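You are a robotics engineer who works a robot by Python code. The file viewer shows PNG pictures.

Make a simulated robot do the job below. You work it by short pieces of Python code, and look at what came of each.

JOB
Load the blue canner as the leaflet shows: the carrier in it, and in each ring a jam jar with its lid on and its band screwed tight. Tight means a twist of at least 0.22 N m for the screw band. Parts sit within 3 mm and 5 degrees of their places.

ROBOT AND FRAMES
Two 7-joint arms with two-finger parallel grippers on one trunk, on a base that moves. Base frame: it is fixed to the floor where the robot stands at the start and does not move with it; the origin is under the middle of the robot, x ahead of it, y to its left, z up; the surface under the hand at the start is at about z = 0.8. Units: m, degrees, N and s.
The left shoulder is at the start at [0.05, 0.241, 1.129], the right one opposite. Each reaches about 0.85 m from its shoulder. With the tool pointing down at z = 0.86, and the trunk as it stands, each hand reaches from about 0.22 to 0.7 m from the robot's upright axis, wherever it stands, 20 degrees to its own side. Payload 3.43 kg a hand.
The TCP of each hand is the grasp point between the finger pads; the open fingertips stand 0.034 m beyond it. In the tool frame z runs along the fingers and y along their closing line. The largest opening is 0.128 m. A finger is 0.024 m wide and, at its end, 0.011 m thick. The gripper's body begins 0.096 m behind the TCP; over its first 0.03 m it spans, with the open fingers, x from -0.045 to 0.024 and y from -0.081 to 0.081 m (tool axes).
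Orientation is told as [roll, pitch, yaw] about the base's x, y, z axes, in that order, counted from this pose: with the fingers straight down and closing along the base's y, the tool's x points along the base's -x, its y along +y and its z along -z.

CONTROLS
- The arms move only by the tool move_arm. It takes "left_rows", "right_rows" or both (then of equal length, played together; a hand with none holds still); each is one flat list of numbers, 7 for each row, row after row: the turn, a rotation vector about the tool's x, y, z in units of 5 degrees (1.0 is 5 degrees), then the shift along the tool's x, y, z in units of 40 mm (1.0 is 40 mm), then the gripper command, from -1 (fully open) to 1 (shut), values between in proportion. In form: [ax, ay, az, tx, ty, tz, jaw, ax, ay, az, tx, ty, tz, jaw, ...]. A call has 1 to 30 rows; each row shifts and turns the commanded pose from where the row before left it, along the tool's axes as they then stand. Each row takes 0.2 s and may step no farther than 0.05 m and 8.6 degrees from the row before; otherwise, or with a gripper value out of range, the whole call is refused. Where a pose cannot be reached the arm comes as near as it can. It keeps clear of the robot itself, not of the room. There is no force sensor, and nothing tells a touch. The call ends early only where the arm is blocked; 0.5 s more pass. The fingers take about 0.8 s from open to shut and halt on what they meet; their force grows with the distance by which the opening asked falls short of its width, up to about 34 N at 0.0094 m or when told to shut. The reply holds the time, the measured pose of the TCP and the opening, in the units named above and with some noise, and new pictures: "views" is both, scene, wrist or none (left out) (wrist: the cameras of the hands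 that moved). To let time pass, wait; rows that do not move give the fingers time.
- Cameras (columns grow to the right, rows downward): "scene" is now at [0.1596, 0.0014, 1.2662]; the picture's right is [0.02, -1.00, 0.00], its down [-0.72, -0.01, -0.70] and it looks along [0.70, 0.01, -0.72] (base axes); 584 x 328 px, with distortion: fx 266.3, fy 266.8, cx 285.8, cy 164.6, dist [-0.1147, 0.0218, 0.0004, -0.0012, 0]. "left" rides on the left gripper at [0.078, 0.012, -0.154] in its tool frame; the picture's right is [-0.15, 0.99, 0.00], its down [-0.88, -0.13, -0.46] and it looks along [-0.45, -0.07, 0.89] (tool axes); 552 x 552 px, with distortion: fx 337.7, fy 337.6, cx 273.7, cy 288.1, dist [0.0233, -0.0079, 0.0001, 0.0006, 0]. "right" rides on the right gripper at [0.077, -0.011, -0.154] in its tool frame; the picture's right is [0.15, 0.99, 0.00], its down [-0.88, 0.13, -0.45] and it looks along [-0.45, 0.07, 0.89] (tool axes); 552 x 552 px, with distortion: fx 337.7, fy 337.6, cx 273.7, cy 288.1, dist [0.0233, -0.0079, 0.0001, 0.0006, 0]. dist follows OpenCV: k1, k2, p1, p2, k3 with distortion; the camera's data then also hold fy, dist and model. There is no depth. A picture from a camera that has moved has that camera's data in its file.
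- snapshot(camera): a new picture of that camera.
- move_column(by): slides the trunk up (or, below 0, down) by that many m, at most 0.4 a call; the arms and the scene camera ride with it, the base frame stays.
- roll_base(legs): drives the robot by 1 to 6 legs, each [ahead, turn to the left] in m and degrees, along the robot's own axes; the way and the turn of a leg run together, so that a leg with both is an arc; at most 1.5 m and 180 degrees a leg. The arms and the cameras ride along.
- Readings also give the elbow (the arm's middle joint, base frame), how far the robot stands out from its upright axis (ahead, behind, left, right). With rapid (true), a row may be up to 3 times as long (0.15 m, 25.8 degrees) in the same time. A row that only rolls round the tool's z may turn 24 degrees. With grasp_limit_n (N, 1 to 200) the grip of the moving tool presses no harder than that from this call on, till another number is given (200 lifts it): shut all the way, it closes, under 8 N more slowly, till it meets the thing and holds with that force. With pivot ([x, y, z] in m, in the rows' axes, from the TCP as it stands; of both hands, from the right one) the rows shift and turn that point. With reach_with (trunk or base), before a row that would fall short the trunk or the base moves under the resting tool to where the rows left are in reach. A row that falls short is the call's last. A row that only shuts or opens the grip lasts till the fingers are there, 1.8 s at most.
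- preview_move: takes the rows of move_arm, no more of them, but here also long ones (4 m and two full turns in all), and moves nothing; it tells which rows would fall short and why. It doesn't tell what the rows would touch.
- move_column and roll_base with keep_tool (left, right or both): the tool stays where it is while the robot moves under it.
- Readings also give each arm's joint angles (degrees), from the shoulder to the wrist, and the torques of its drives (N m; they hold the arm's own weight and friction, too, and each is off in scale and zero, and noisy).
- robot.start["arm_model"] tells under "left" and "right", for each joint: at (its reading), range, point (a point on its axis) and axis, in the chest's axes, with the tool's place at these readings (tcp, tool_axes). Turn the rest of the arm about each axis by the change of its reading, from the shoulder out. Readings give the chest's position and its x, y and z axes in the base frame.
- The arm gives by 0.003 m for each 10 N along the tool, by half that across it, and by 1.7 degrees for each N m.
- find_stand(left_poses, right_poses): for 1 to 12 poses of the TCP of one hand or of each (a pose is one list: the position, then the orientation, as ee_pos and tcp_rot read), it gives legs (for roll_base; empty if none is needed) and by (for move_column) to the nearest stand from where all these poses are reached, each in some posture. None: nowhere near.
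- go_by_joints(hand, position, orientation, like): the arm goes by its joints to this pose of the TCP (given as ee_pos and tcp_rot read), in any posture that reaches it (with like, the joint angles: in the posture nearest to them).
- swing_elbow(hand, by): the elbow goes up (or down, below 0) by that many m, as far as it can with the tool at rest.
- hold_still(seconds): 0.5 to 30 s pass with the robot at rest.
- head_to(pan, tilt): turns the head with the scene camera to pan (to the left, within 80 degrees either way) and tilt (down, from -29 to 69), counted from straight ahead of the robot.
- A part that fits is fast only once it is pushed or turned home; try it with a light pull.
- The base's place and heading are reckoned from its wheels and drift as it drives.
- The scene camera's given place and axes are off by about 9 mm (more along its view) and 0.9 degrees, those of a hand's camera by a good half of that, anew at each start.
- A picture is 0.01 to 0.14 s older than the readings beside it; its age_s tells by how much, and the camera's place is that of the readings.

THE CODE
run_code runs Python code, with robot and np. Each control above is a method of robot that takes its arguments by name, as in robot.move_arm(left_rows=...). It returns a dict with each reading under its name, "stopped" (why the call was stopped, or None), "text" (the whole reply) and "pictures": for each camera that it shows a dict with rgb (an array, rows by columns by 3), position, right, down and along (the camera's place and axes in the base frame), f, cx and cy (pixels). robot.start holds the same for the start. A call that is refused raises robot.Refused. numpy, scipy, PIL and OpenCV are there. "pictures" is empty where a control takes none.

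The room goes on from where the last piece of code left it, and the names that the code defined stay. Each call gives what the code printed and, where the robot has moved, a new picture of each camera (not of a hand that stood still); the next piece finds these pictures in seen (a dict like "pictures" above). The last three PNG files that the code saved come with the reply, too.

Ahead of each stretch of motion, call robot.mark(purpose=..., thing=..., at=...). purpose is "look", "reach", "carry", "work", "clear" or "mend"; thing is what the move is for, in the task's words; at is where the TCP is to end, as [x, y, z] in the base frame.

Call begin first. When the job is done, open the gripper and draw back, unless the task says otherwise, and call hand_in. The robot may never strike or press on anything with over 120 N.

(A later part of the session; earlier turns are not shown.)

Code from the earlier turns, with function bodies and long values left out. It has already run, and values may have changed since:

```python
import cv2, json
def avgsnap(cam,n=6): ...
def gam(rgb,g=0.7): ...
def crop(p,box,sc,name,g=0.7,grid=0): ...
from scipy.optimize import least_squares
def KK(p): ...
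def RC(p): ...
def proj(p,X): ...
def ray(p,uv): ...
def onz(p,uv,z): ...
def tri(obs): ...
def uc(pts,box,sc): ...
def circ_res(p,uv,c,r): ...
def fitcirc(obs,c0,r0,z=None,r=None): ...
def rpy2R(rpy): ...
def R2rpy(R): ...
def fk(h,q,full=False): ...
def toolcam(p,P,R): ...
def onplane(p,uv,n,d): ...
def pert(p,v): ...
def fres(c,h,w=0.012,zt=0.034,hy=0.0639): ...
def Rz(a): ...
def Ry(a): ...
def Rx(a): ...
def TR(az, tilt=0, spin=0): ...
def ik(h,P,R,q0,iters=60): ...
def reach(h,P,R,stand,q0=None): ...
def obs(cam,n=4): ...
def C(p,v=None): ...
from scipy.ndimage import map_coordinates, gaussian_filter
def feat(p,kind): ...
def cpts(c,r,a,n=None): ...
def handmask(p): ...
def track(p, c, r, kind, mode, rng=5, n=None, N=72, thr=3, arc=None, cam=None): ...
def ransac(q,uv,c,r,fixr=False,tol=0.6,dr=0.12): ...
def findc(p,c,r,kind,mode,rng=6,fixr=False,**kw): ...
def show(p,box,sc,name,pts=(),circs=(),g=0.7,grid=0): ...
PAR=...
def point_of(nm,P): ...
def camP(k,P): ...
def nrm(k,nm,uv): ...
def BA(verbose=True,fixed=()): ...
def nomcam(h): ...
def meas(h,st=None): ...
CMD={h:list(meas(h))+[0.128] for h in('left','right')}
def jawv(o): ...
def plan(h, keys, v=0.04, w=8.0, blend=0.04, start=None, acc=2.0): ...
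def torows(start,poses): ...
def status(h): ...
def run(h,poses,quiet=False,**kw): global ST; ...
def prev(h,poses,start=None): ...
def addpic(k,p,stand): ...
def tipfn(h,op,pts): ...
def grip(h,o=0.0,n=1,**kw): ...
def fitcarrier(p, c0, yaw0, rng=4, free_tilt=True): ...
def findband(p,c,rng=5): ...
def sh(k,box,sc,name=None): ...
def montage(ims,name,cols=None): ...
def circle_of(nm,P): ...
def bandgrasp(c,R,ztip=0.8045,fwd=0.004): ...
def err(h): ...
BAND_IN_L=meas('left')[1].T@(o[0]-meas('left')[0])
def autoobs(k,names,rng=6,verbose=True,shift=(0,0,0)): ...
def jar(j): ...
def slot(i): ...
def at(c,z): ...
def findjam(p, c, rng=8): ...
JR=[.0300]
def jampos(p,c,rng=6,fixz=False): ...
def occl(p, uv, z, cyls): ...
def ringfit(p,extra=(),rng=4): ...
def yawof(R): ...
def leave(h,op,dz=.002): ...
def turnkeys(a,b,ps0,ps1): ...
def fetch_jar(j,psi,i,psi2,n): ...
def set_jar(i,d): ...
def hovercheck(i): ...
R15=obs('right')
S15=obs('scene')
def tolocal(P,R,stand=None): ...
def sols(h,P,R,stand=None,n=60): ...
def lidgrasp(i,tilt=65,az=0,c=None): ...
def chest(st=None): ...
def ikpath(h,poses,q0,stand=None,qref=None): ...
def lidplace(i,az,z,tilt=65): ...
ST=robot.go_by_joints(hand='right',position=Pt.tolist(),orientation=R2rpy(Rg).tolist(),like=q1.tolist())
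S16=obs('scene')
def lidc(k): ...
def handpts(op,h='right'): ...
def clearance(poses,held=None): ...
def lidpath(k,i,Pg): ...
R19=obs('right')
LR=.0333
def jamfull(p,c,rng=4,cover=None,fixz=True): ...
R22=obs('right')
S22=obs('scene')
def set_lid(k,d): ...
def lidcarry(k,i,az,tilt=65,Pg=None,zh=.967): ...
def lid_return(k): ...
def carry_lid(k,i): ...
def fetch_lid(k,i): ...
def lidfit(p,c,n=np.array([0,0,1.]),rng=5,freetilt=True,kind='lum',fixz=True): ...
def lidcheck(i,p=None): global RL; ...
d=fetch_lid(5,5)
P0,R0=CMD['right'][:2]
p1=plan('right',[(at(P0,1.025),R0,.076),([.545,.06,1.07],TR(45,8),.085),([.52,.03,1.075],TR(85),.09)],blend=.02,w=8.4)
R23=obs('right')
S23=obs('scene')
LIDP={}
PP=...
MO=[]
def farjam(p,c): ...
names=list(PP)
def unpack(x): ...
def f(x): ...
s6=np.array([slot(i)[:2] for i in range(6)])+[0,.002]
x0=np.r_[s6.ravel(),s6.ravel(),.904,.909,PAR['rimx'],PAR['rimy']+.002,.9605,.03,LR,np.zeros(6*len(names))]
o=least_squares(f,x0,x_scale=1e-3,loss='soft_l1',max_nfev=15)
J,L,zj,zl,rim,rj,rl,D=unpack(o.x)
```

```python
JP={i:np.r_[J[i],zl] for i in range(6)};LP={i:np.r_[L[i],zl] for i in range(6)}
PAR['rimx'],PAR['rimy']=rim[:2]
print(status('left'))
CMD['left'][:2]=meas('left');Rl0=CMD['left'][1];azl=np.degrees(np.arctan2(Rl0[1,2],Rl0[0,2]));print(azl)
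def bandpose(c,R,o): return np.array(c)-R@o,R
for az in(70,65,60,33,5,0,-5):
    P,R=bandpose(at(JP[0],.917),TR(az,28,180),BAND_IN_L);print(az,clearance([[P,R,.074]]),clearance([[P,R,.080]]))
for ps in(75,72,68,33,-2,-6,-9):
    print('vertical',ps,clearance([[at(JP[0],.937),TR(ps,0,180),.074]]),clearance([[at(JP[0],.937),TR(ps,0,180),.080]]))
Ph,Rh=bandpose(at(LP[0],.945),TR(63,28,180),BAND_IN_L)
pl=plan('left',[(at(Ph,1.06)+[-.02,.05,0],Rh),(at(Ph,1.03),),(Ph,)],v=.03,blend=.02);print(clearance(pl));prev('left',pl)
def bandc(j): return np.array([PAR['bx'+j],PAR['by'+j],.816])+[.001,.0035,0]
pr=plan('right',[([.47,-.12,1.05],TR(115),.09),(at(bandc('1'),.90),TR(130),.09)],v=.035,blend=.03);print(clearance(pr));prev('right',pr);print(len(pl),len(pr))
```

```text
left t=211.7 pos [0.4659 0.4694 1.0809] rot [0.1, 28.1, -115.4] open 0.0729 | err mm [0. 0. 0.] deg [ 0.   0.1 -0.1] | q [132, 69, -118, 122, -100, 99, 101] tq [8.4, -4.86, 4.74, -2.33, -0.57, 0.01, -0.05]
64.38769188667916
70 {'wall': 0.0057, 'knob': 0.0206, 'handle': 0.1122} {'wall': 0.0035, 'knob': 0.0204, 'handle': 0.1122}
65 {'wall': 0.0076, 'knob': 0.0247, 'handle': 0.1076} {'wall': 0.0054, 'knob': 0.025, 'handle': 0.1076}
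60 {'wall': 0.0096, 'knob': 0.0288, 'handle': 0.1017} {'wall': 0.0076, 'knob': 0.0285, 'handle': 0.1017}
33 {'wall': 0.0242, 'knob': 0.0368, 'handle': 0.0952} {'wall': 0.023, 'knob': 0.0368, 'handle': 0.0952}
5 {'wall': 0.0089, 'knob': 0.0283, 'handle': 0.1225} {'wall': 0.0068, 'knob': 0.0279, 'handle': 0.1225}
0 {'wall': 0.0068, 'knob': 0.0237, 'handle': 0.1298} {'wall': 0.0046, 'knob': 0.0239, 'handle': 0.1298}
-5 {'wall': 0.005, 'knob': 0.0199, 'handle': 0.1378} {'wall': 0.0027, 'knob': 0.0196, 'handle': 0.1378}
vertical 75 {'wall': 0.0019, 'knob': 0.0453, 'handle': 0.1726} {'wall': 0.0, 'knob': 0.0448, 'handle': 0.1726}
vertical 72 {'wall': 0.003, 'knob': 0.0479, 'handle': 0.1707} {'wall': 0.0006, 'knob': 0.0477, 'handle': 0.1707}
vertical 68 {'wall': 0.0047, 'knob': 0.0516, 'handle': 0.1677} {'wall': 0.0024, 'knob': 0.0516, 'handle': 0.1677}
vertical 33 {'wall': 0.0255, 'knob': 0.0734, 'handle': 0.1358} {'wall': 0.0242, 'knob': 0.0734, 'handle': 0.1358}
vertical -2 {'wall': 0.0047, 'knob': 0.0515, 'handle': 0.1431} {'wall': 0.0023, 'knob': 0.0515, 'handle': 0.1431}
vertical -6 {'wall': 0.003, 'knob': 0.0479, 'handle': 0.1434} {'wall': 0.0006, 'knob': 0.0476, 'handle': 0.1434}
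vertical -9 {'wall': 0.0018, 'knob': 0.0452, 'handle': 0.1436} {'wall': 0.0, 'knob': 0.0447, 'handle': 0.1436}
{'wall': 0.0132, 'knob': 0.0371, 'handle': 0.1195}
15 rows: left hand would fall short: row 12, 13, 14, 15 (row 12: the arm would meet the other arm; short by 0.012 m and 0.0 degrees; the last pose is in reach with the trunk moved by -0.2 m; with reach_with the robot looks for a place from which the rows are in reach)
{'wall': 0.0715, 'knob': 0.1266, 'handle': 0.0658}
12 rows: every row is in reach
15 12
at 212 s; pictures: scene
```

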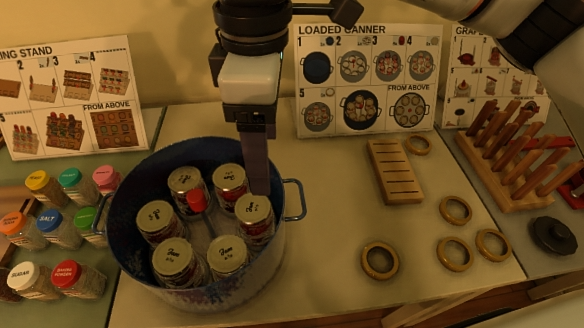

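```python
def run2(pl,pr,**kw):
    global ST
    n=max(len(pl),len(pr));pl=pl+[pl[-1]]*(n-len(pl));pr=pr+[pr[-1]]*(n-len(pr));assert n<=30
    a=dict(left_rows=torows(CMD['left'],pl),right_rows=torows(CMD['right'],pr))
    t=robot.preview_move(**a)['text'];print(t);assert 'fall short' not in t
    ST=robot.move_arm(**a,**kw);CMD['left']=list(pl[-1]);CMD['right']=list(pr[-1]);assert not ST['stopped'],ST['text']
    print(status('left'));print(status('right'))
robot.mark(purpose='carry',thing='screw band 1',at=bandpose(at(JP[0],.917),Rh,BAND_IN_L)[0].tolist())
run2(pl,pr)
L24=obs('left');R24=obs('right');S24=obs('scene')
P,R=meas('left');cb=P+R@BAND_IN_L
o=findband(L24,cb,6);print('band',o and (o[0],o[1],len(o[2])),cb)
show(L24,(190,170,390,370),6.5,'a.png',[o[2]] if o else [],[(LP[0],.033),(at(JP[0],.91),.0327)],g=.55,grid=20)
```

```text
every row is in reach
left t=215.1 pos [0.5881 0.1893 0.9697] rot [0.2, 28.1, -116.9] open 0.0729 | err mm [-0.4 -1.  -0.4] deg [ 0.  -0.2  0. ] | q [108, 12, -114, 95, -95, 88, 134] tq [14.21, 1.13, 4.32, -2.26, -0.33, 0.3, -0.1]
right t=215.1 pos [ 0.4483 -0.1865  0.8999] rot [0.0, -0.1, 130.0] open 0.0894 | err mm [-1.7  0.9 -0.1] deg [ 0.1  0.1 -0. ] | q [74, 68, -88, 140, 77, -87, -48] tq [6.8, 0.54, 4.6, 1.65, 0.05, 0.01, -0.07]
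band (array([0.593 , 0.1969, 0.9446]), 0.0286, 72) [0.5932 0.1987 0.9446]
at 215 s; pictures: scene, right, left, a.png
```

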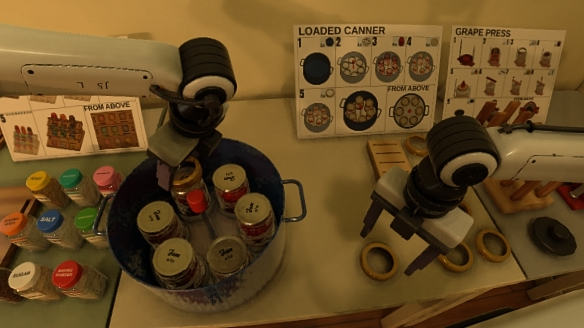

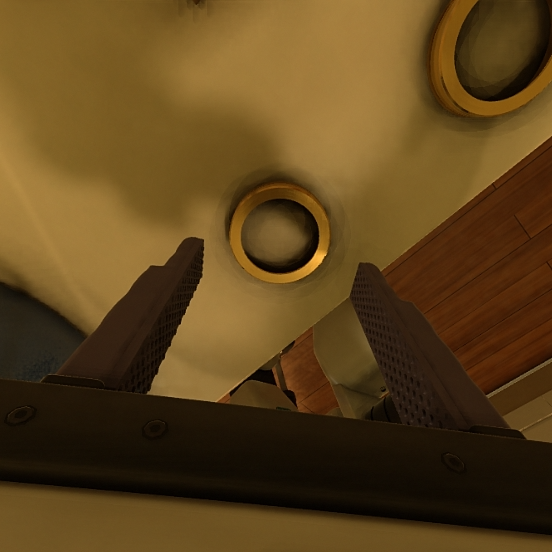

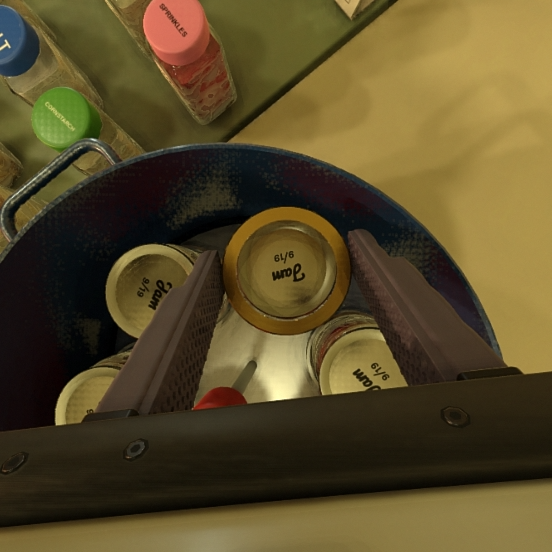

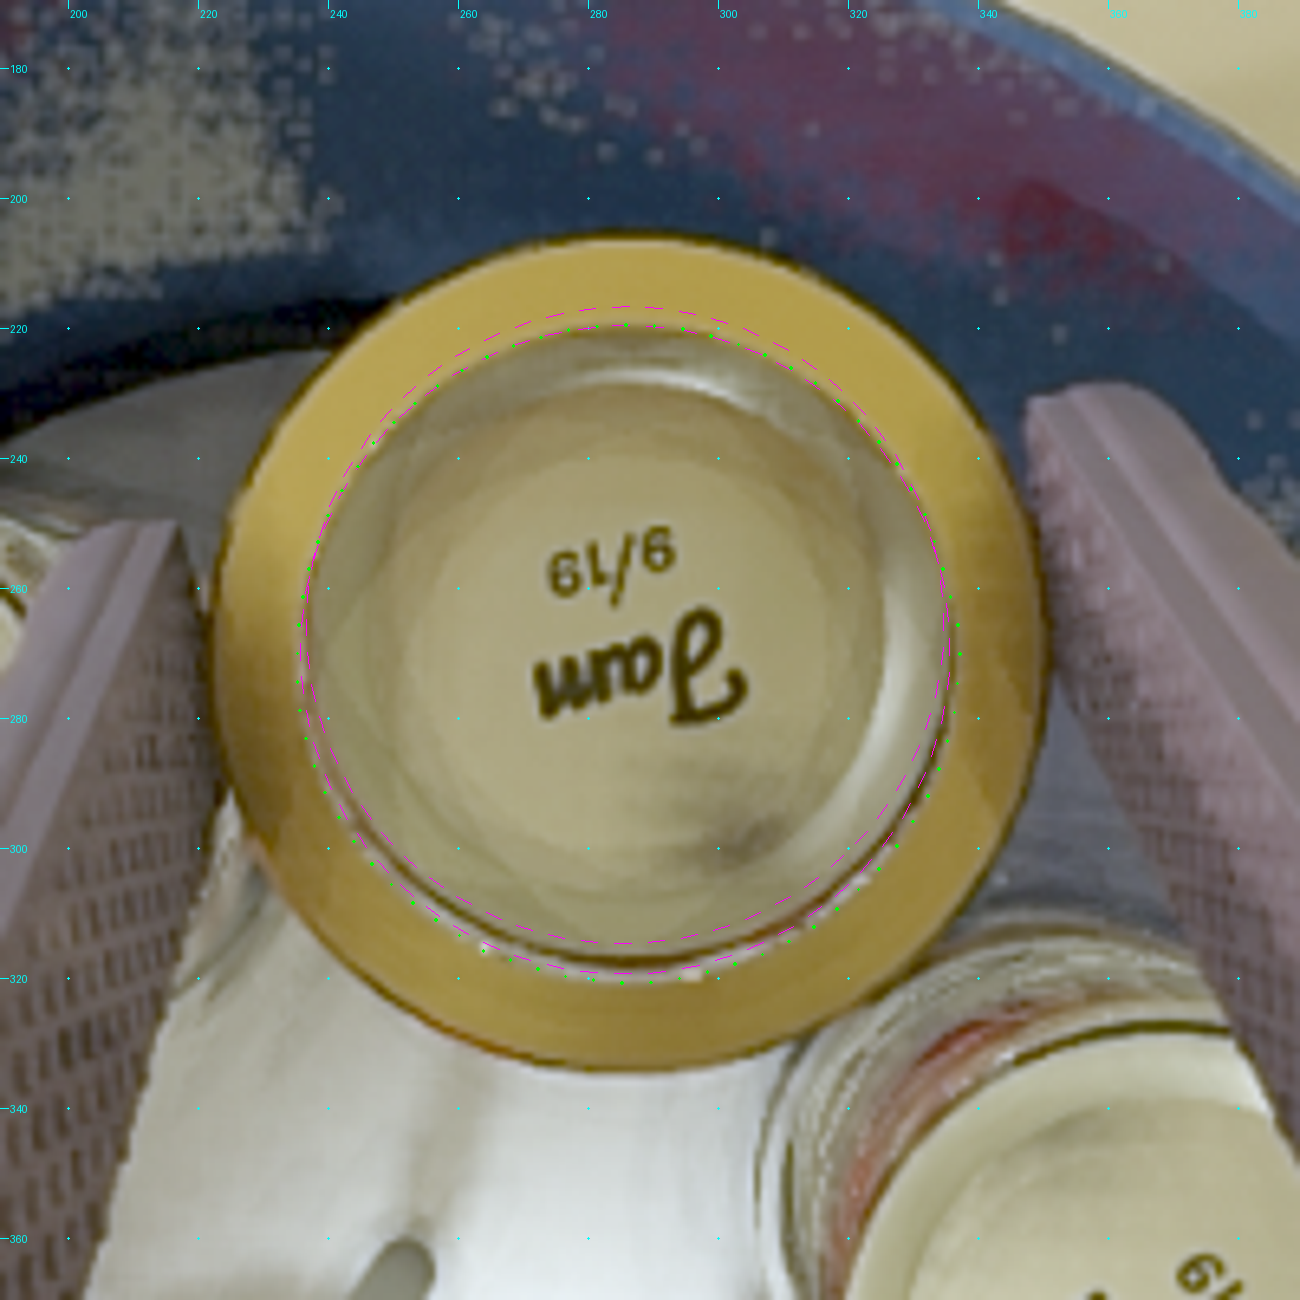

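```python
q=C(L24);d=LP[0][:2]-q['position'][:2]
uv=track(L24,at(LP[0],.9125),.0327,'lum','valley',2.5,thr=4,N=120);uv=uv[uv[:,1]>285];cl,rl,e=fitcirc([(q,uv)],LP[0],.0327,z=.9125,r=.0327);print('lid edge',cl,e,len(uv))
oi=findc(L24,at(LP[0],.912),.0268,'lum','any',rng=2.5,thr=1);print('lid inner',oi[:2],len(oi[2]))
offs=JP[0]-LP[0];dd=at(oi[0],0)*.5+at(cl,0)*.5-at(o[0],0);print(dd,offs)
P0=CMD['left'][0]+dd;zt=lambda z:z-cb[2]+CMD['left'][0][2]
k1=at(P0+offs*.25,zt(.933));k2=at(P0+offs*.25,zt(.9255));k3=at(P0+offs*.9,zt(.923));k4=at(P0+offs*.9,zt(.917))
run('left',plan('left',[(k1,)],v=.008,acc=1)+plan('left',[(k2,),(k3,),(k4,)],v=.003,blend=0,acc=1,start=[k1]+CMD['left'][1:]))
L25=obs('left');S25=obs('scene');P,R=meas('left');cb=P+R@BAND_IN_L
o=findband(L25,cb,6);print('band',o and (o[0],o[1],len(o[2])),cb)
montage([crop(L25,(210,195,360,345),5.5,None,g=.55,grid=20),crop(S25,(155,145,225,215),11,None,g=.55)],'a.png')
```

```text
lid edge [0.5945 0.2002 0.9125] 0.16 47
lid inner (array([0.5947, 0.2003, 0.912 ]), 0.026) 48
[0.0016 0.0034 0.    ] [0.0015 0.0022 0.    ]
left t=217.4 pos [0.5904 0.1939 0.9431] rot [0.1, 28.2, -116.9] open 0.0729 | err mm [-1.  -1.8  0.6] deg [ 0.1 -0.2  0.1] | q [105, 12, -116, 94, -98, 86, 135] tq [14.04, 0.8, 4.66, -2.51, -0.73, 0.34, 0.02]
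band (array([0.5948, 0.201 , 0.918 ]), 0.0283, 72) [0.5955 0.2034 0.918 ]
at 217 s; pictures: scene, left, a.png
```

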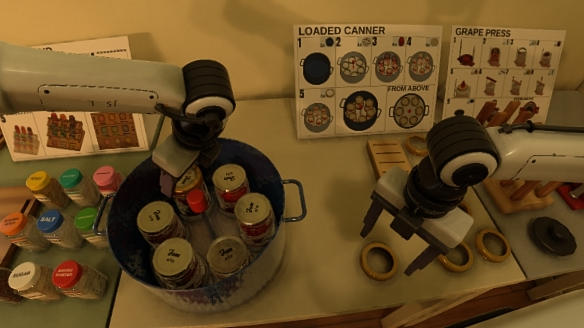

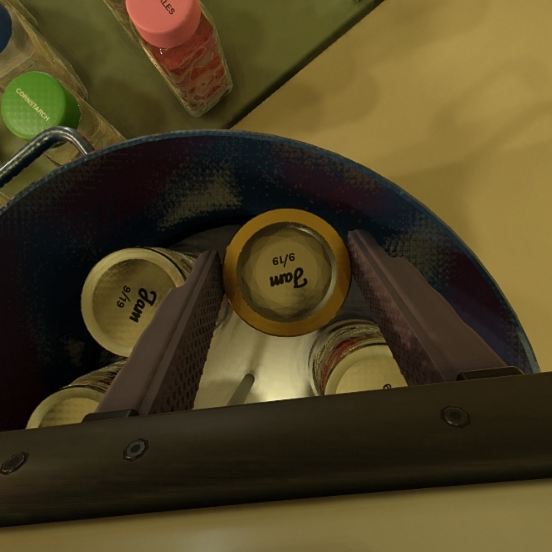

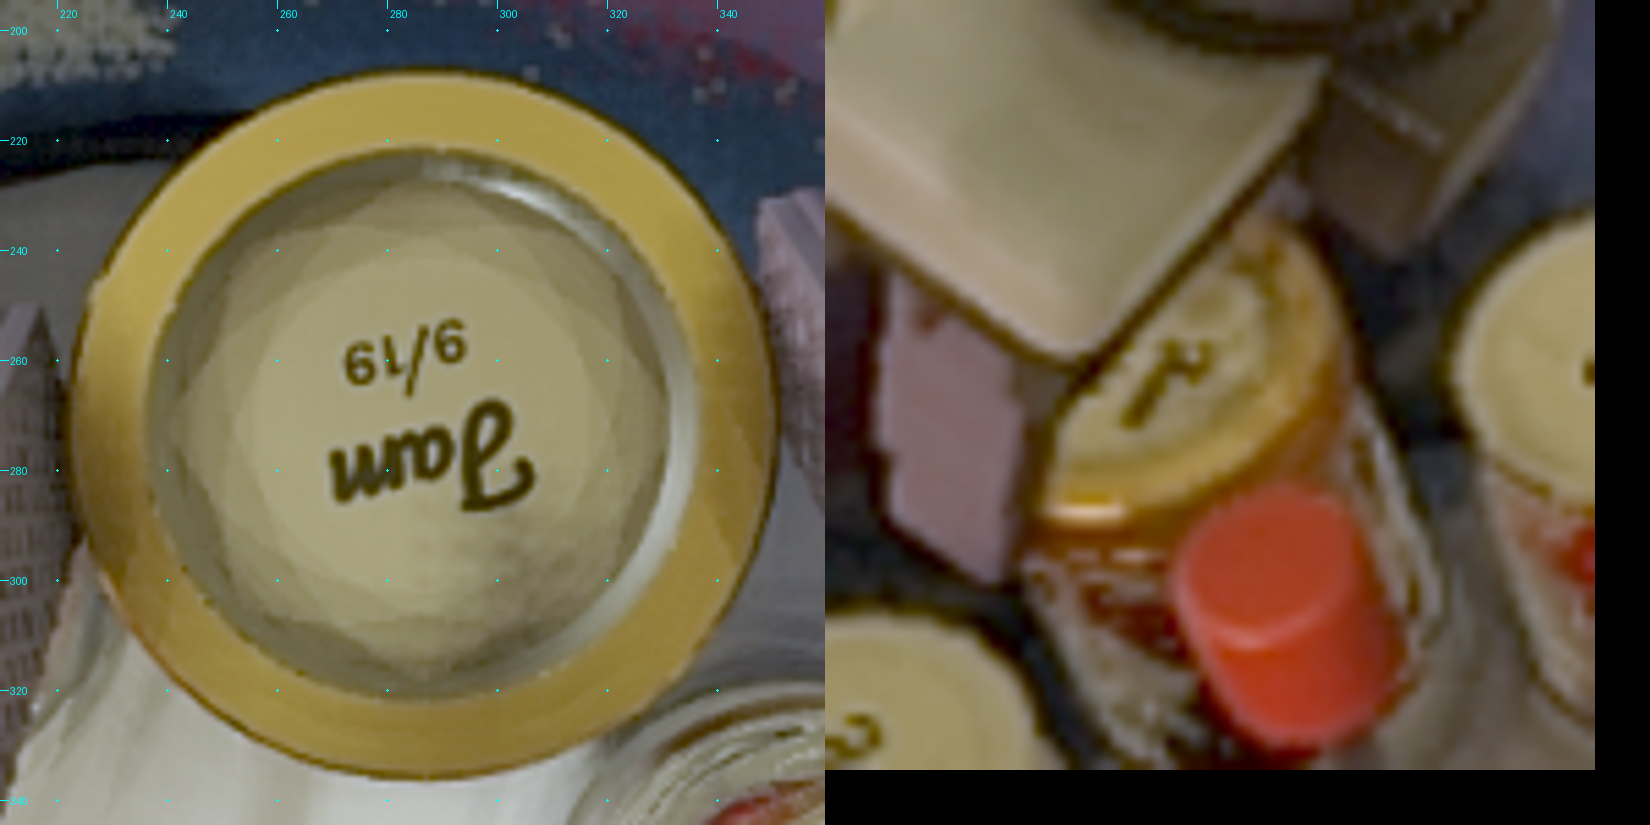

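```python
robot.mark(purpose='work',thing='screw band 1',at=CMD['left'][0].tolist())
def about(pose,c,ang,dz=0,op=None):
    M=Rz(ang);return [c+M@(pose[0]-c)+[0,0,dz],M@pose[1],pose[2] if op is None else op]
def ease(n): t=np.arange(1,n+1)/n;return .5*t+.5*(t-np.sin(2*np.pi*t)/(2*np.pi))
ax=CMD['left'][0]+CMD['left'][1]@BAND_IN_L+[-.0005,-.001,0]
base=CMD['left'];sh_=np.array([-.0004,-.0008,0]);base=[base[0]+sh_,base[1],base[2]];ax=ax+sh_
ps=[about(base,ax,0,-.002)]+[about(base,ax,-60*t,-.002-.001*t) for t in ease(12)]
print(clearance([[p[0],p[1],.074] for p in ps]));prev('left',ps)
run('left',ps)
L26=obs('left');S26=obs('scene');P,R=meas('left');cb=P+R@BAND_IN_L
o=findband(L26,cb,6);print('band',o and (o[0],o[1],len(o[2])),cb)
montage([crop(L26,(210,195,360,345),5.5,None,g=.55,grid=20),crop(S26,(155,145,225,215),11,None,g=.55)],'a.png')
```

```text
{'wall': 0.0058, 'knob': 0.0266, 'handle': 0.0929}
13 rows: every row is in reach
left t=220.3 pos [0.5856 0.1999 0.9419] rot [0.1, 28.5, -176.9] open 0.0728 | err mm [-0.4 -3.2  2.4] deg [-0.1 -0.5  0.1] | q [109, 32, -121, 116, -115, 59, 86] tq [11.05, -0.49, 3.62, -0.76, -0.26, -0.33, -0.1]
band (array([0.5934, 0.2023, 0.9169]), 0.0284, 72) [0.5965 0.2002 0.9169]
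at 220 s; pictures: scene, left, a.png
```

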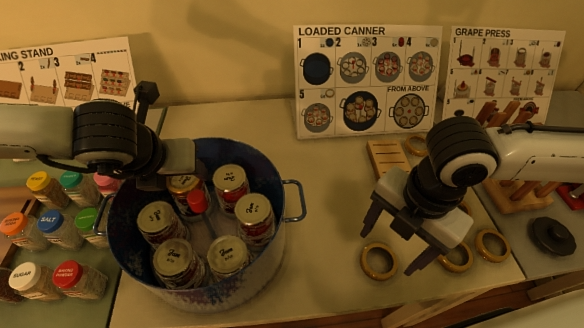

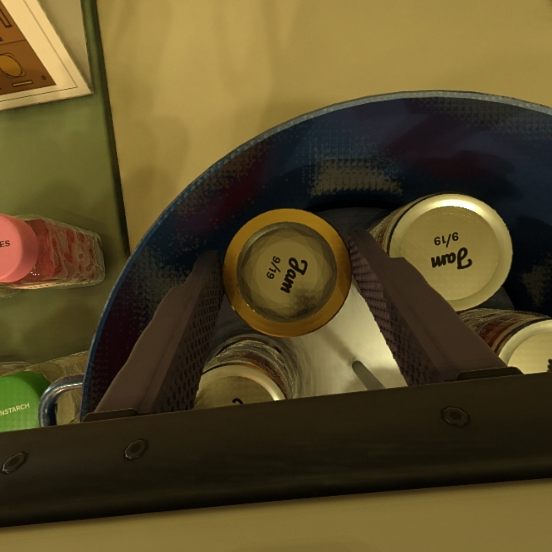

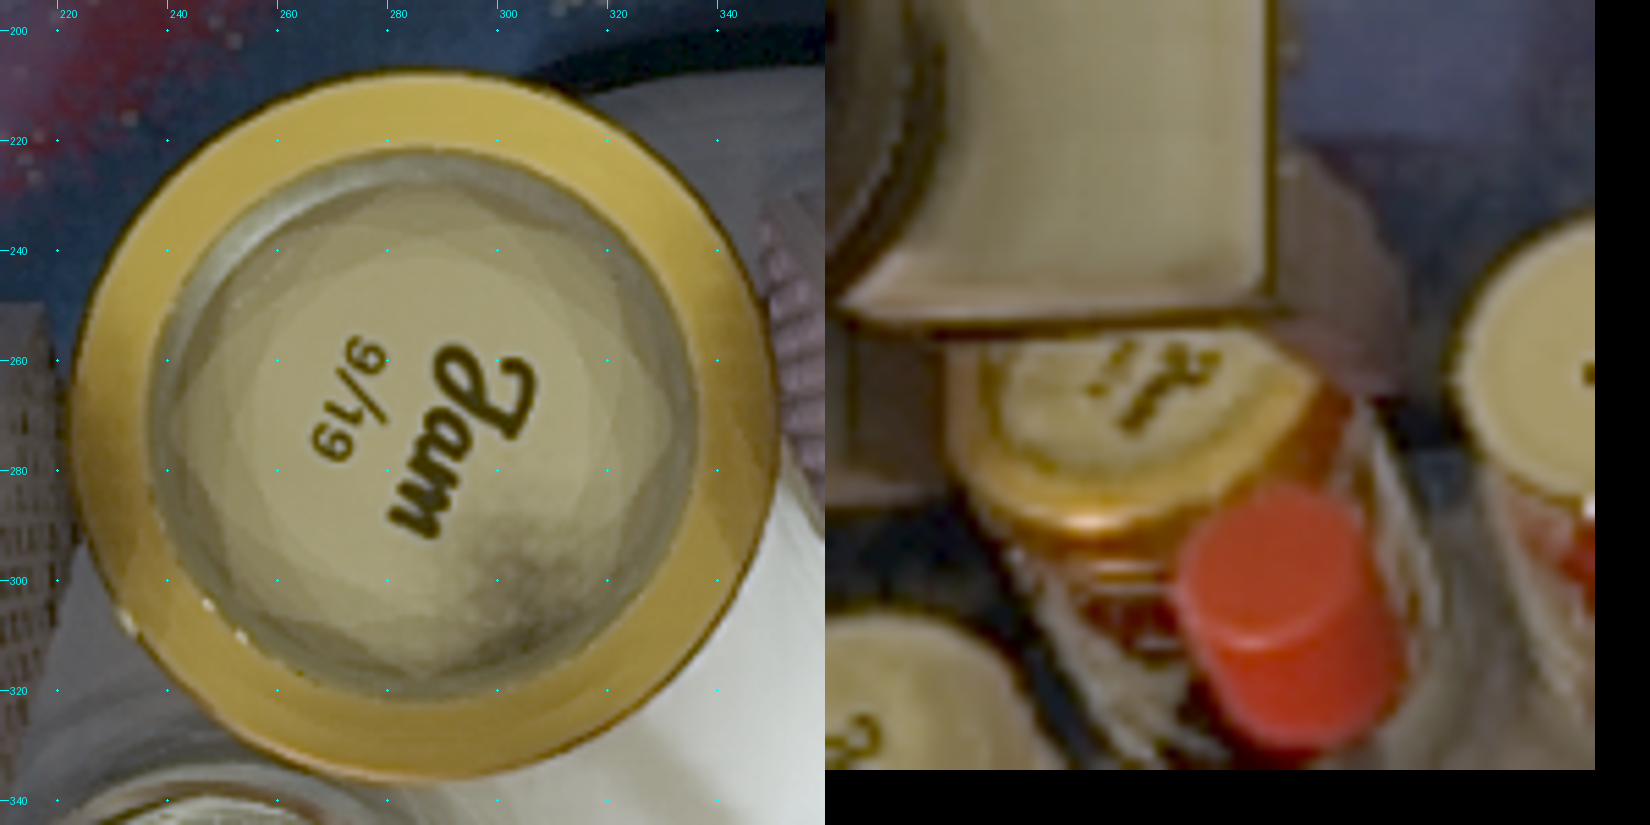

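```python
b=CMD['left']
run('left',[[b[0]+[0,0,.002],b[1],.081]]*2)
AX=np.array([.5943,.2017,0]);e0=err('left')
ps=[]
for t in ease(10):
    R=TR(3+62*t,28*(1-t),180);o_=BAND_IN_L*(1-t)+np.array([0,0,.0205])*t
    ps.append([at(AX,.917)-R@o_-e0*(1-t)*[1,1,0]-[-.0005,-.001,0]*np.array(t),R,.081])
print(clearance(ps));prev('left',ps)
run('left',ps)
L27=obs('left');P,R=meas('left')
o=findband(L27,at(AX,.917),6);print('band',o and (o[0],o[1],len(o[2])),R.T@(o[0]-P))
show(L27,(150,130,420,380),5,'a.png',[o[2]],g=.55,grid=20)
```

```text
left t=221.1 pos [0.5858 0.2021 0.9422] rot [0.0, 27.9, -177.0] open 0.0809 | err mm [-0.2 -1.   0.7] deg [-0.   0.1 -0. ] | q [109, 33, -121, 116, -114, 59, 85] tq [12.93, -0.44, 5.03, -1.41, -0.51, -0.18, -0.03]
{'wall': 0.0034, 'knob': 0.0301, 'handle': 0.1137}
10 rows: every row is in reach
Traceback (most recent call last):
  File "code75", line 10, in <module>
    run('left',ps)
    ~~~^^^^^^^^^^^
  File "code17", line 44, in run
    ch=poses[i:i+30];ST=robot.move_arm(**{h+'_rows':torows(CMD[h],ch)},**kw);CMD[h]=list(ch[-1])
                        ~~~~~~~~~~~~~~^^^^^^^^^^^^^^^^^^^^^^^^^^^^^^^^^^^^^^
Refused: row 4 steps farther than a row can; nothing moved
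at 221 s; pictures: scene, left
```

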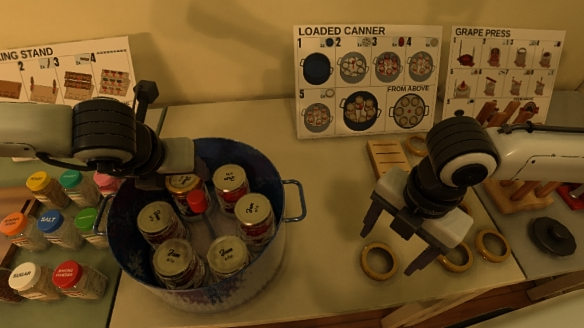

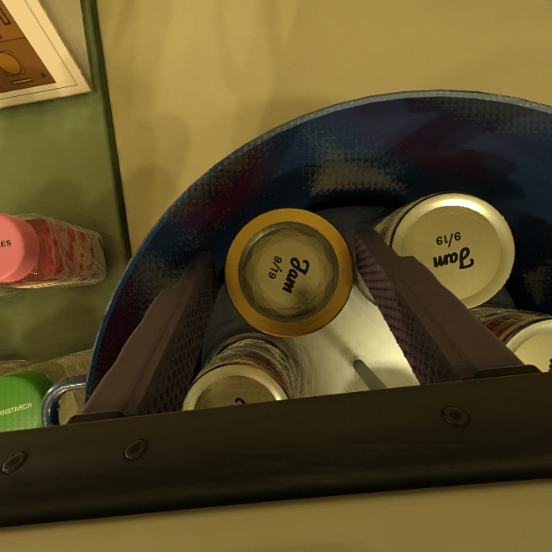

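```python
p=obs('left');P,R=meas('left');o=findband(p,at(AX,.917),6);print(o[:2],R.T@(o[0]-P))
AX=np.array([.5945,.2007,0])*.5+at(o[0],0)*.5;print(AX)
start=CMD['left'][0]+CMD['left'][1]@BAND_IN_L;d0=start-at(AX,.917)
ps=[]
for t in ease(13):
    R=TR(3+62*t,28*(1-t),180);o_=BAND_IN_L*(1-t)+np.array([0,0,.0205])*t
    ps.append([at(AX,.917)-R@o_+d0*(1-t)**2+np.array([.0004,.001,0])*t,R,.081])
print(clearance(ps))
run('left',ps)
L27=obs('left');P,R=meas('left')
o=findband(L27,at(AX,.917),6);print('band',o and (o[0],o[1],len(o[2])),R.T@(o[0]-P))
show(L27,(150,130,420,380),5,'a.png',[o[2]],g=.55,grid=20)
```

```text
(array([0.5931, 0.2009, 0.917 ]), 0.0285) [-0.0054  0.0016  0.0257]
[0.5938 0.2008 0.    ]
{'wall': 0.0042, 'knob': 0.0308, 'handle': 0.1133}
left t=224.2 pos [0.5939 0.2007 0.9389] rot [0.2, -0.2, -115.1] open 0.0809 | err mm [-0.3 -1.1  1.4] deg [-0.3 -0.1 -0.1] | q [103, 24, -112, 87, -77, 74, 113] tq [15.15, 0.66, 5.2, -1.72, -0.1, -0.18, -0.07]
band (array([0.5943, 0.2004, 0.917 ]), 0.0284, 72) [-0.      0.0005  0.0219]
at 224 s; pictures: scene, left, a.png
```

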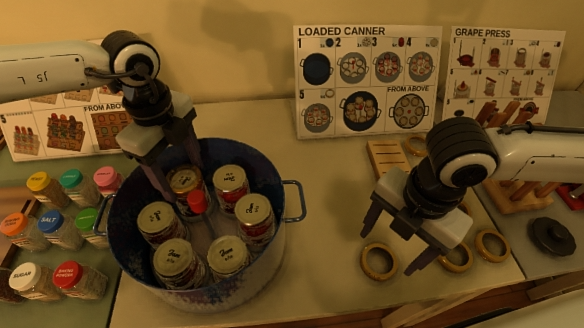

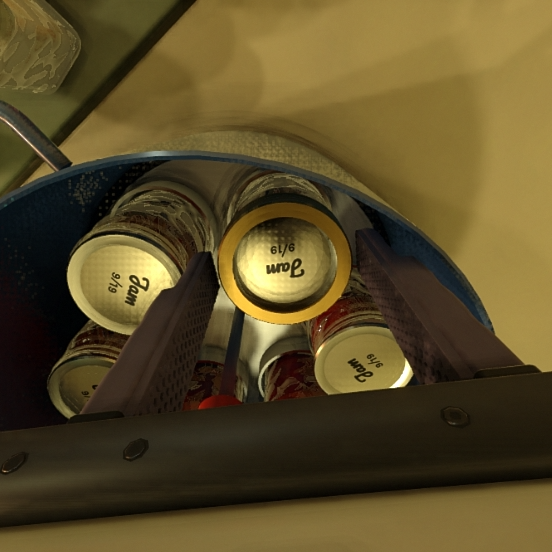

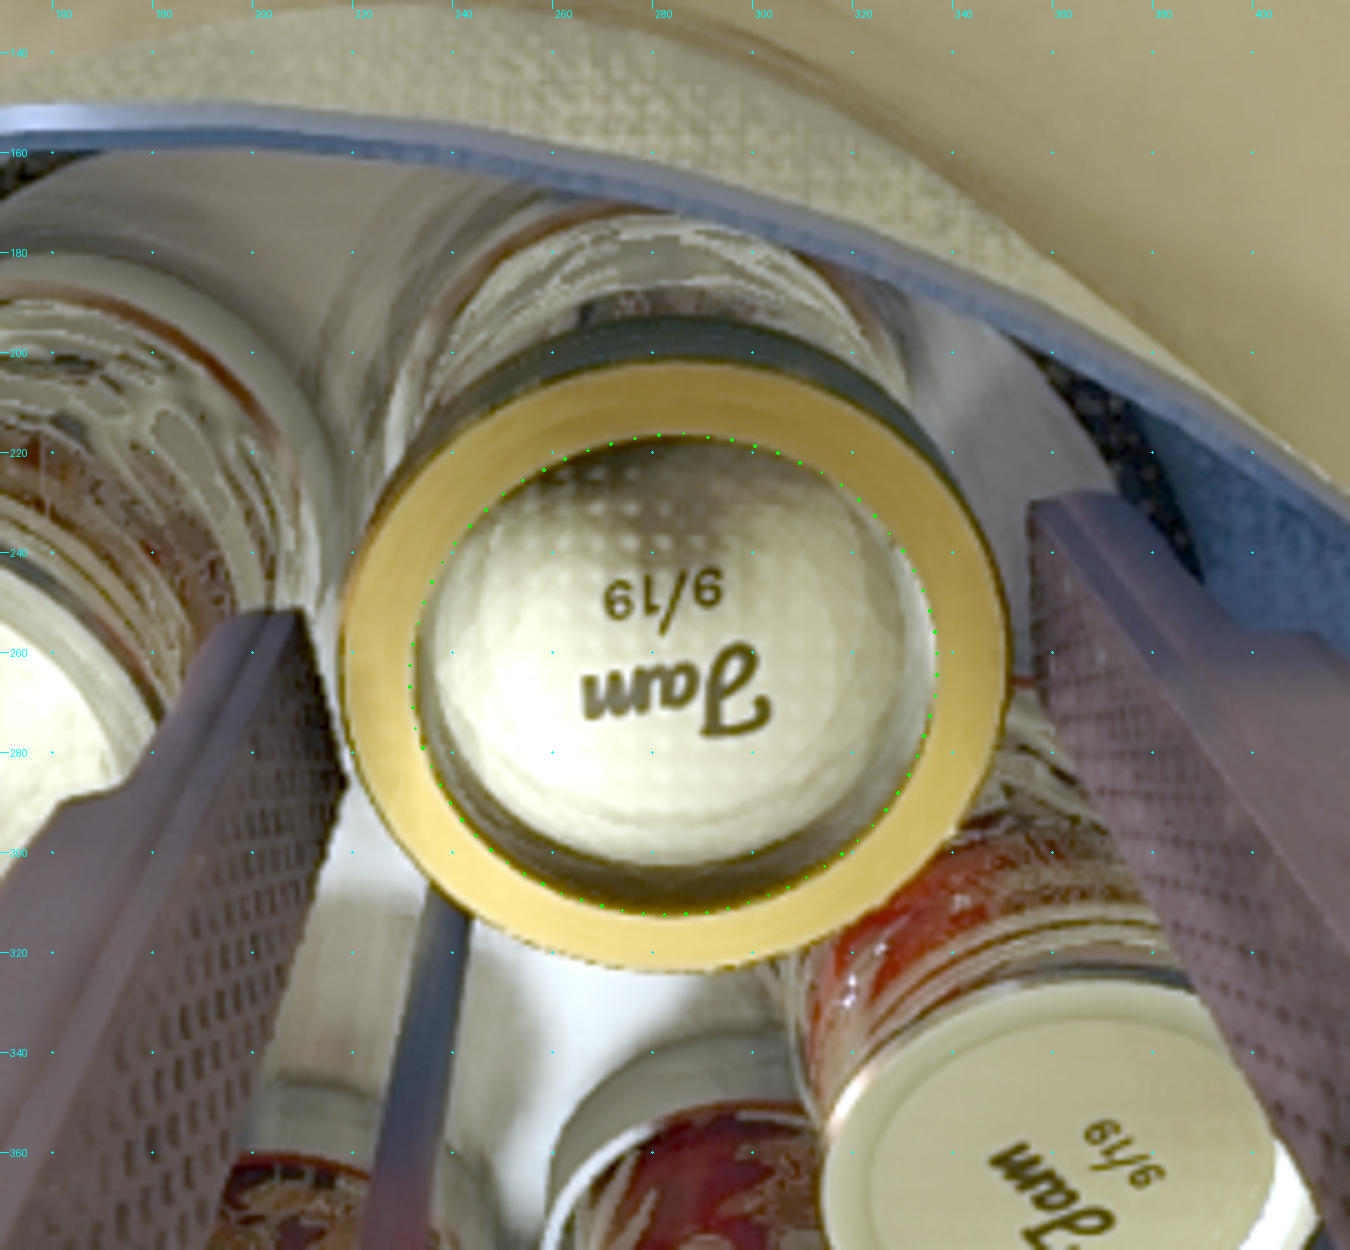

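```python
def rectify(p,c,half=.03,n=120):
    g=np.linspace(-half,half,n);X,Y=np.meshgrid(g,-g);W=np.c_[c[0]+X.ravel(),c[1]+Y.ravel(),np.full(n*n,c[2])]
    U=proj(C(p),W).reshape(n,n,2).astype(np.float32);return cv2.remap(p['rgb'],U[...,0],U[...,1],cv2.INTER_CUBIC)
def textmap(im):
    g=np.log(im.astype(float).sum(2)+10);t=np.clip(cv2.medianBlur(((g-3)*60).clip(0,255).astype(np.uint8),21)/60.+3-g,0,1)
    n=len(t);yy,xx=np.mgrid[:n,:n];t[np.hypot(xx-n/2,yy-n/2)>n*.3]=0;return gaussian_filter(np.clip(t-.12,0,.4),1).astype(np.float32)
TEMPL=textmap(rectify(L27,at(o[0],.913)))
def lidangle(p,c):
    t=textmap(rectify(p,at(c,.913)));n=len(t);best=(-1,0)
    def sc(a):
        T=cv2.warpAffine(TEMPL,cv2.getRotationMatrix2D((n/2-.5,n/2-.5),a,1),(n,n))[12:-12,12:-12];return cv2.matchTemplate(t,T,cv2.TM_CCOEFF_NORMED).max()
    a=max(range(-180,180,4),key=sc);a=max(np.arange(a-4,a+4.1,.5),key=sc);return float(a),round(float(sc(a)),2)
print(lidangle(L24,AX),lidangle(L26,AX),lidangle(L27,AX))
def roll(h,ang,dz=0,op=None,step=20,start=None):
    b=start or CMD[h];n=max(2,int(np.ceil(abs(ang)*1.35/step)))
    return [[b[0]+[0,0,dz*t],Rz(ang*t)@b[1],b[2] if op is None else op] for t in ease(n)]
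def look(h,ax,z=.916):
    p=obs(h,2);P,R=meas(h);o=findband(p,at(ax,z),6)
    a=lidangle(p,o[0]);print('   band',o[0],o[1],'in tool',np.round(R.T@(o[0]-P)*1000,1),'lid angle',a,'tq7',ST[h+'_joint torques'][6]);return p,o[0],a[0]
def hold(h,dz,op): b=CMD[h];return [b[0]+[0,0,dz],b[1],op]
run('left',[hold('left',0,.06)],grasp_limit_n=200)
run('left',[hold('left',-.003,.06)]+roll('left',-66,start=hold('left',-.003,.06)))
p,c,a=look('left',AX)
```

```text
(4.5, 0.98) (0.0, 0.99) (0.0, 1.0)
left t=224.9 pos [0.5939 0.2006 0.9389] rot [0.1, 0.1, -115.2] open 0.0713 | err mm [-0.3 -1.2  1.4] deg [ 0.  -0.1 -0.2] | q [103, 24, -112, 87, -77, 74, 113] tq [14.8, -0.05, 5.63, -2.1, 0.1, -0.1, -0.09]
left t=226.5 pos [0.5937 0.2014 0.9368] rot [0.0, 0.1, 179.2] open 0.0712 | err mm [-0.5 -0.4  2.3] deg [-0.  -0.1  0.2] | q [100, 25, -108, 86, -80, 77, 48] tq [12.94, 0.0, 5.22, -1.28, -0.04, -0.37, -0.11]
   band [0.5939 0.2016 0.916 ] 0.0284 in tool [ 0.2 -0.2 20.8] lid angle (-1.5, 0.99) tq7 -0.11
at 226 s; pictures: scene, left
```

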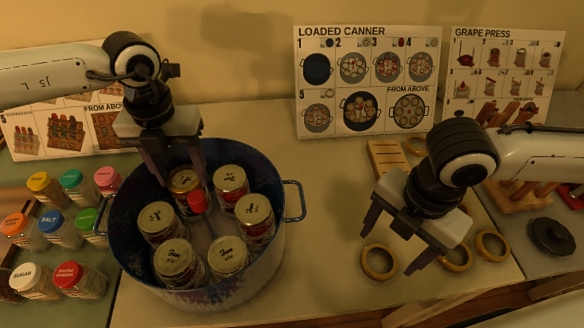

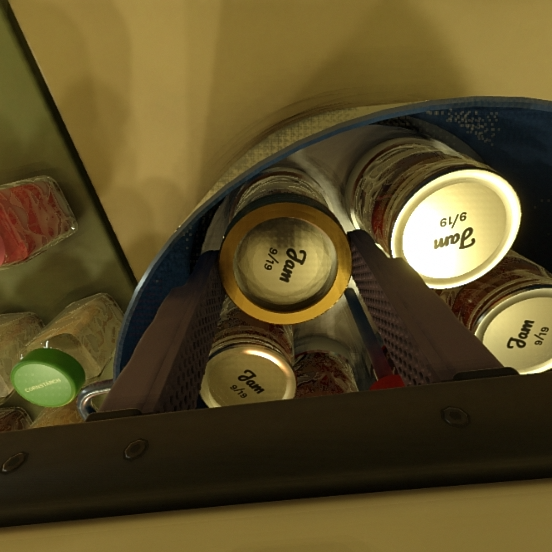

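```python
def stroke(h,ang,up,down,back=None,oo=.080,step=20):
    back=ang if back is None else back
    b=CMD[h];ps=[[b[0]+[0,0,up],b[1],b[2]]] if up>.004 else []
    ps+=[[b[0]+[0,0,up],b[1],oo]] if ps else [[b[0],b[1],oo],[b[0]+[0,0,up],b[1],oo]]
    ps+=roll(h,back,start=ps[-1],step=22);ps+=[[ps[-1][0],ps[-1][1],.06]]
    ps+=[[ps[-1][0]+[0,0,-down],ps[-1][1],.06]];ps+=roll(h,-ang,start=ps[-1],step=step)
    run(h,ps)
for n in range(2):
    stroke('left',66,.001,.002)
    p,c,a2=look('left',AX)
    if abs(a2-a)>6 or ST['left_joint torques'][6]<-.25: break
```

```text
left t=231.0 pos [0.595  0.1993 0.935 ] rot [0.1, 0.1, 178.7] open 0.0723 | err mm [ 0.8 -2.5  1.5] deg [-0.1 -0.1 -0.3] | q [100, 25, -108, 87, -80, 77, 48] tq [13.22, -0.18, 4.79, -1.34, 0.06, -0.07, -0.12]
   band [0.5944 0.2007 0.916 ] 0.0282 in tool [-0.6 -1.4 19. ] lid angle (-4.0, 0.99) tq7 -0.12
left t=235.4 pos [0.5942 0.2002 0.9343] rot [0.3, 0.0, 179.0] open 0.0719 | err mm [-0.  -1.6  1.8] deg [-0.3  0.   0. ] | q [100, 25, -109, 86, -80, 76, 48] tq [13.15, 0.51, 4.49, -1.39, -0.03, -0.12, -0.12]
   band [0.5942 0.2002 0.916 ] 0.0282 in tool [-0.  -0.1 18.3] lid angle (-19.0, 0.98) tq7 -0.12
at 235 s; pictures: scene, left
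```

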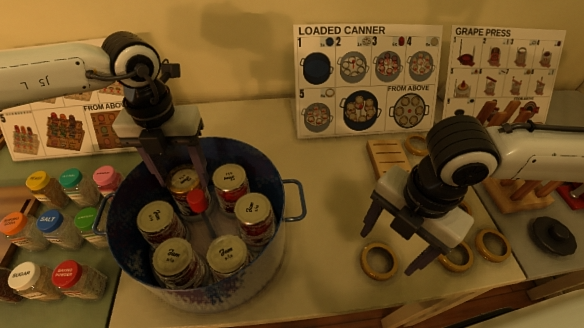

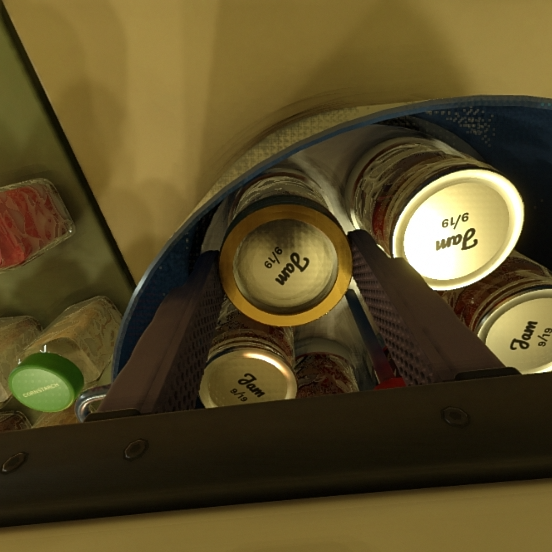

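```python
def wrench(h,tau0,st=None):
    st=st or ST;q=st[h+'_joint angles'];p,T,pts,ax=fk(h,q,True);Jm=np.r_[np.cross(ax,p-pts).T,ax.T]
    dt=np.array(st[h+'_joint torques'])-tau0;w=1/np.array([.5,.5,.3,.3,.1,.1,.04])
    A=np.r_[Jm.T*w[:,None],np.diag([.02,.02,0,1,1,0])];return np.linalg.lstsq(A,np.r_[dt*w,np.zeros(6)],rcond=None)[0].round(2)
b=CMD['left']
ps=[[b[0],b[1],.080],[b[0]+[0,0,.001],b[1],.080]];ps+=roll('left',66,start=ps[-1],step=22);ps+=[[ps[-1][0],ps[-1][1],.06]]
run('left',ps);tau0=np.array(ST['left_joint torques'])
run('left',[hold('left',-.004*k,.06) for k in(1,2,3)]);print(wrench('left',tau0))
p,c,a=look('left',AX,.9145)
for n in range(2):
    run('left',roll('left',-15,step=6));print(wrench('left',tau0))
    p,c,a=look('left',AX,.9145)
```

```text
left t=238.3 pos [0.5943 0.2    0.9338] rot [0.1, -0.2, -114.9] open 0.0719 | err mm [ 0.1 -1.8  0.3] deg [-0.2 -0.   0.1] | q [102, 24, -113, 86, -77, 73, 113] tq [14.63, 0.09, 5.3, -1.63, -0.05, -0.11, -0.07]
left t=239.2 pos [0.5941 0.2    0.9332] rot [0.1, -0.1, -114.9] open 0.0720 | err mm [-0.1 -1.8 11.7] deg [-0.1 -0.   0.1] | q [102, 24, -113, 86, -77, 73, 113] tq [5.24, -1.72, -0.02, -0.47, -0.46, -1.62, -0.01]
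[  2.7   -4.1  -23.73  -0.08  -0.54   0.06]
   band [0.5944 0.2004 0.9145] 0.0282 in tool [ 0.5  0.  18.7] lid angle (-19.0, 0.97) tq7 -0.01
left t=240.3 pos [0.5942 0.1998 0.9327] rot [0.2, 0.2, -129.8] open 0.0719 | err mm [-0.  -2.  11.2] deg [ 0.  -0.3  0.2] | q [102, 24, -112, 86, -78, 74, 99] tq [6.02, -1.24, 0.83, -0.3, 0.0, -1.02, -0.1]
[  1.07  -2.8  -19.39  -0.15  -0.18  -0.03]
   band [0.5933 0.2002 0.9145] 0.0285 in tool [-0.3 -1.  18.2] lid angle (-19.0, 0.98) tq7 -0.1
left t=241.3 pos [0.5944 0.2008 0.9323] rot [0.1, 0.4, -144.9] open 0.0719 | err mm [ 0.2 -1.  10.8] deg [ 0.1 -0.4  0.1] | q [101, 24, -111, 86, -79, 75, 84] tq [7.56, -1.46, 1.13, -0.48, -0.15, -0.84, -0.15]
[  1.13  -2.87 -16.92   0.11  -0.2   -0.08]
   band [0.5938 0.1992 0.9145] 0.0283 in tool [-1.5  1.  17.8] lid angle (-19.0, 0.97) tq7 -0.15
at 241 s; pictures: scene, left
```

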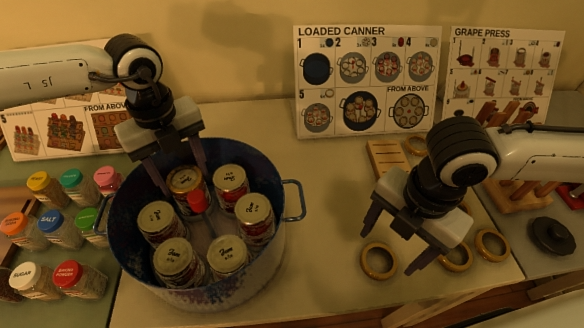

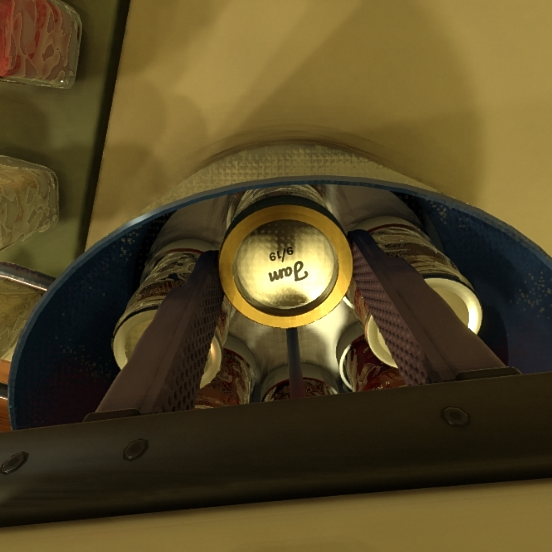

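```python
for n in range(3):
    run('left',roll('left',-12,step=6));print(wrench('left',tau0))
    p,c,a=look('left',AX,.9145)
    if ST['left_joint torques'][6]<-.45 or a<-24: break
```

```text
left t=242.4 pos [0.5944 0.2008 0.9321] rot [0.1, 0.2, -157.0] open 0.0719 | err mm [ 0.2 -1.  10.6] deg [-0.  -0.2 -0. ] | q [100, 24, -110, 86, -80, 75, 72] tq [6.37, -1.28, 1.41, -0.31, 0.15, -0.98, -0.15]
[  0.75  -3.02 -17.69  -0.17  -0.09  -0.08]
   band [0.594  0.1997 0.9145] 0.0283 in tool [-0.9  0.8 17.6] lid angle (-19.0, 0.98) tq7 -0.15
left t=243.2 pos [0.5944 0.2008 0.932 ] rot [0.1, 0.2, -168.7] open 0.0719 | err mm [ 0.2 -1.  10.5] deg [-0.1 -0.2  0.3] | q [100, 25, -109, 86, -80, 76, 60] tq [6.81, -0.86, 1.71, -0.29, 0.04, -0.96, -0.14]
[ -0.35  -2.07 -16.51  -0.33  -0.42  -0.07]
   band [0.5946 0.1999 0.9145] 0.0282 in tool [-0.1  0.9 17.5] lid angle (-18.5, 0.98) tq7 -0.14
left t=244.2 pos [0.5945 0.2008 0.9318] rot [0.2, 0.4, 179.1] open 0.0719 | err mm [ 0.3 -1.  10.3] deg [-0.2 -0.4  0.1] | q [99, 25, -108, 86, -81, 76, 48] tq [7.19, -0.9, 1.51, -0.46, 0.0, -0.89, -0.07]
[ -0.16  -2.13 -16.3   -0.23  -0.39   0.  ]
   band [0.5939 0.2007 0.9145] 0.0284 in tool [-0.7  0.  17.3] lid angle (-18.5, 0.98) tq7 -0.07
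at 244 s; pictures: scene, left
```

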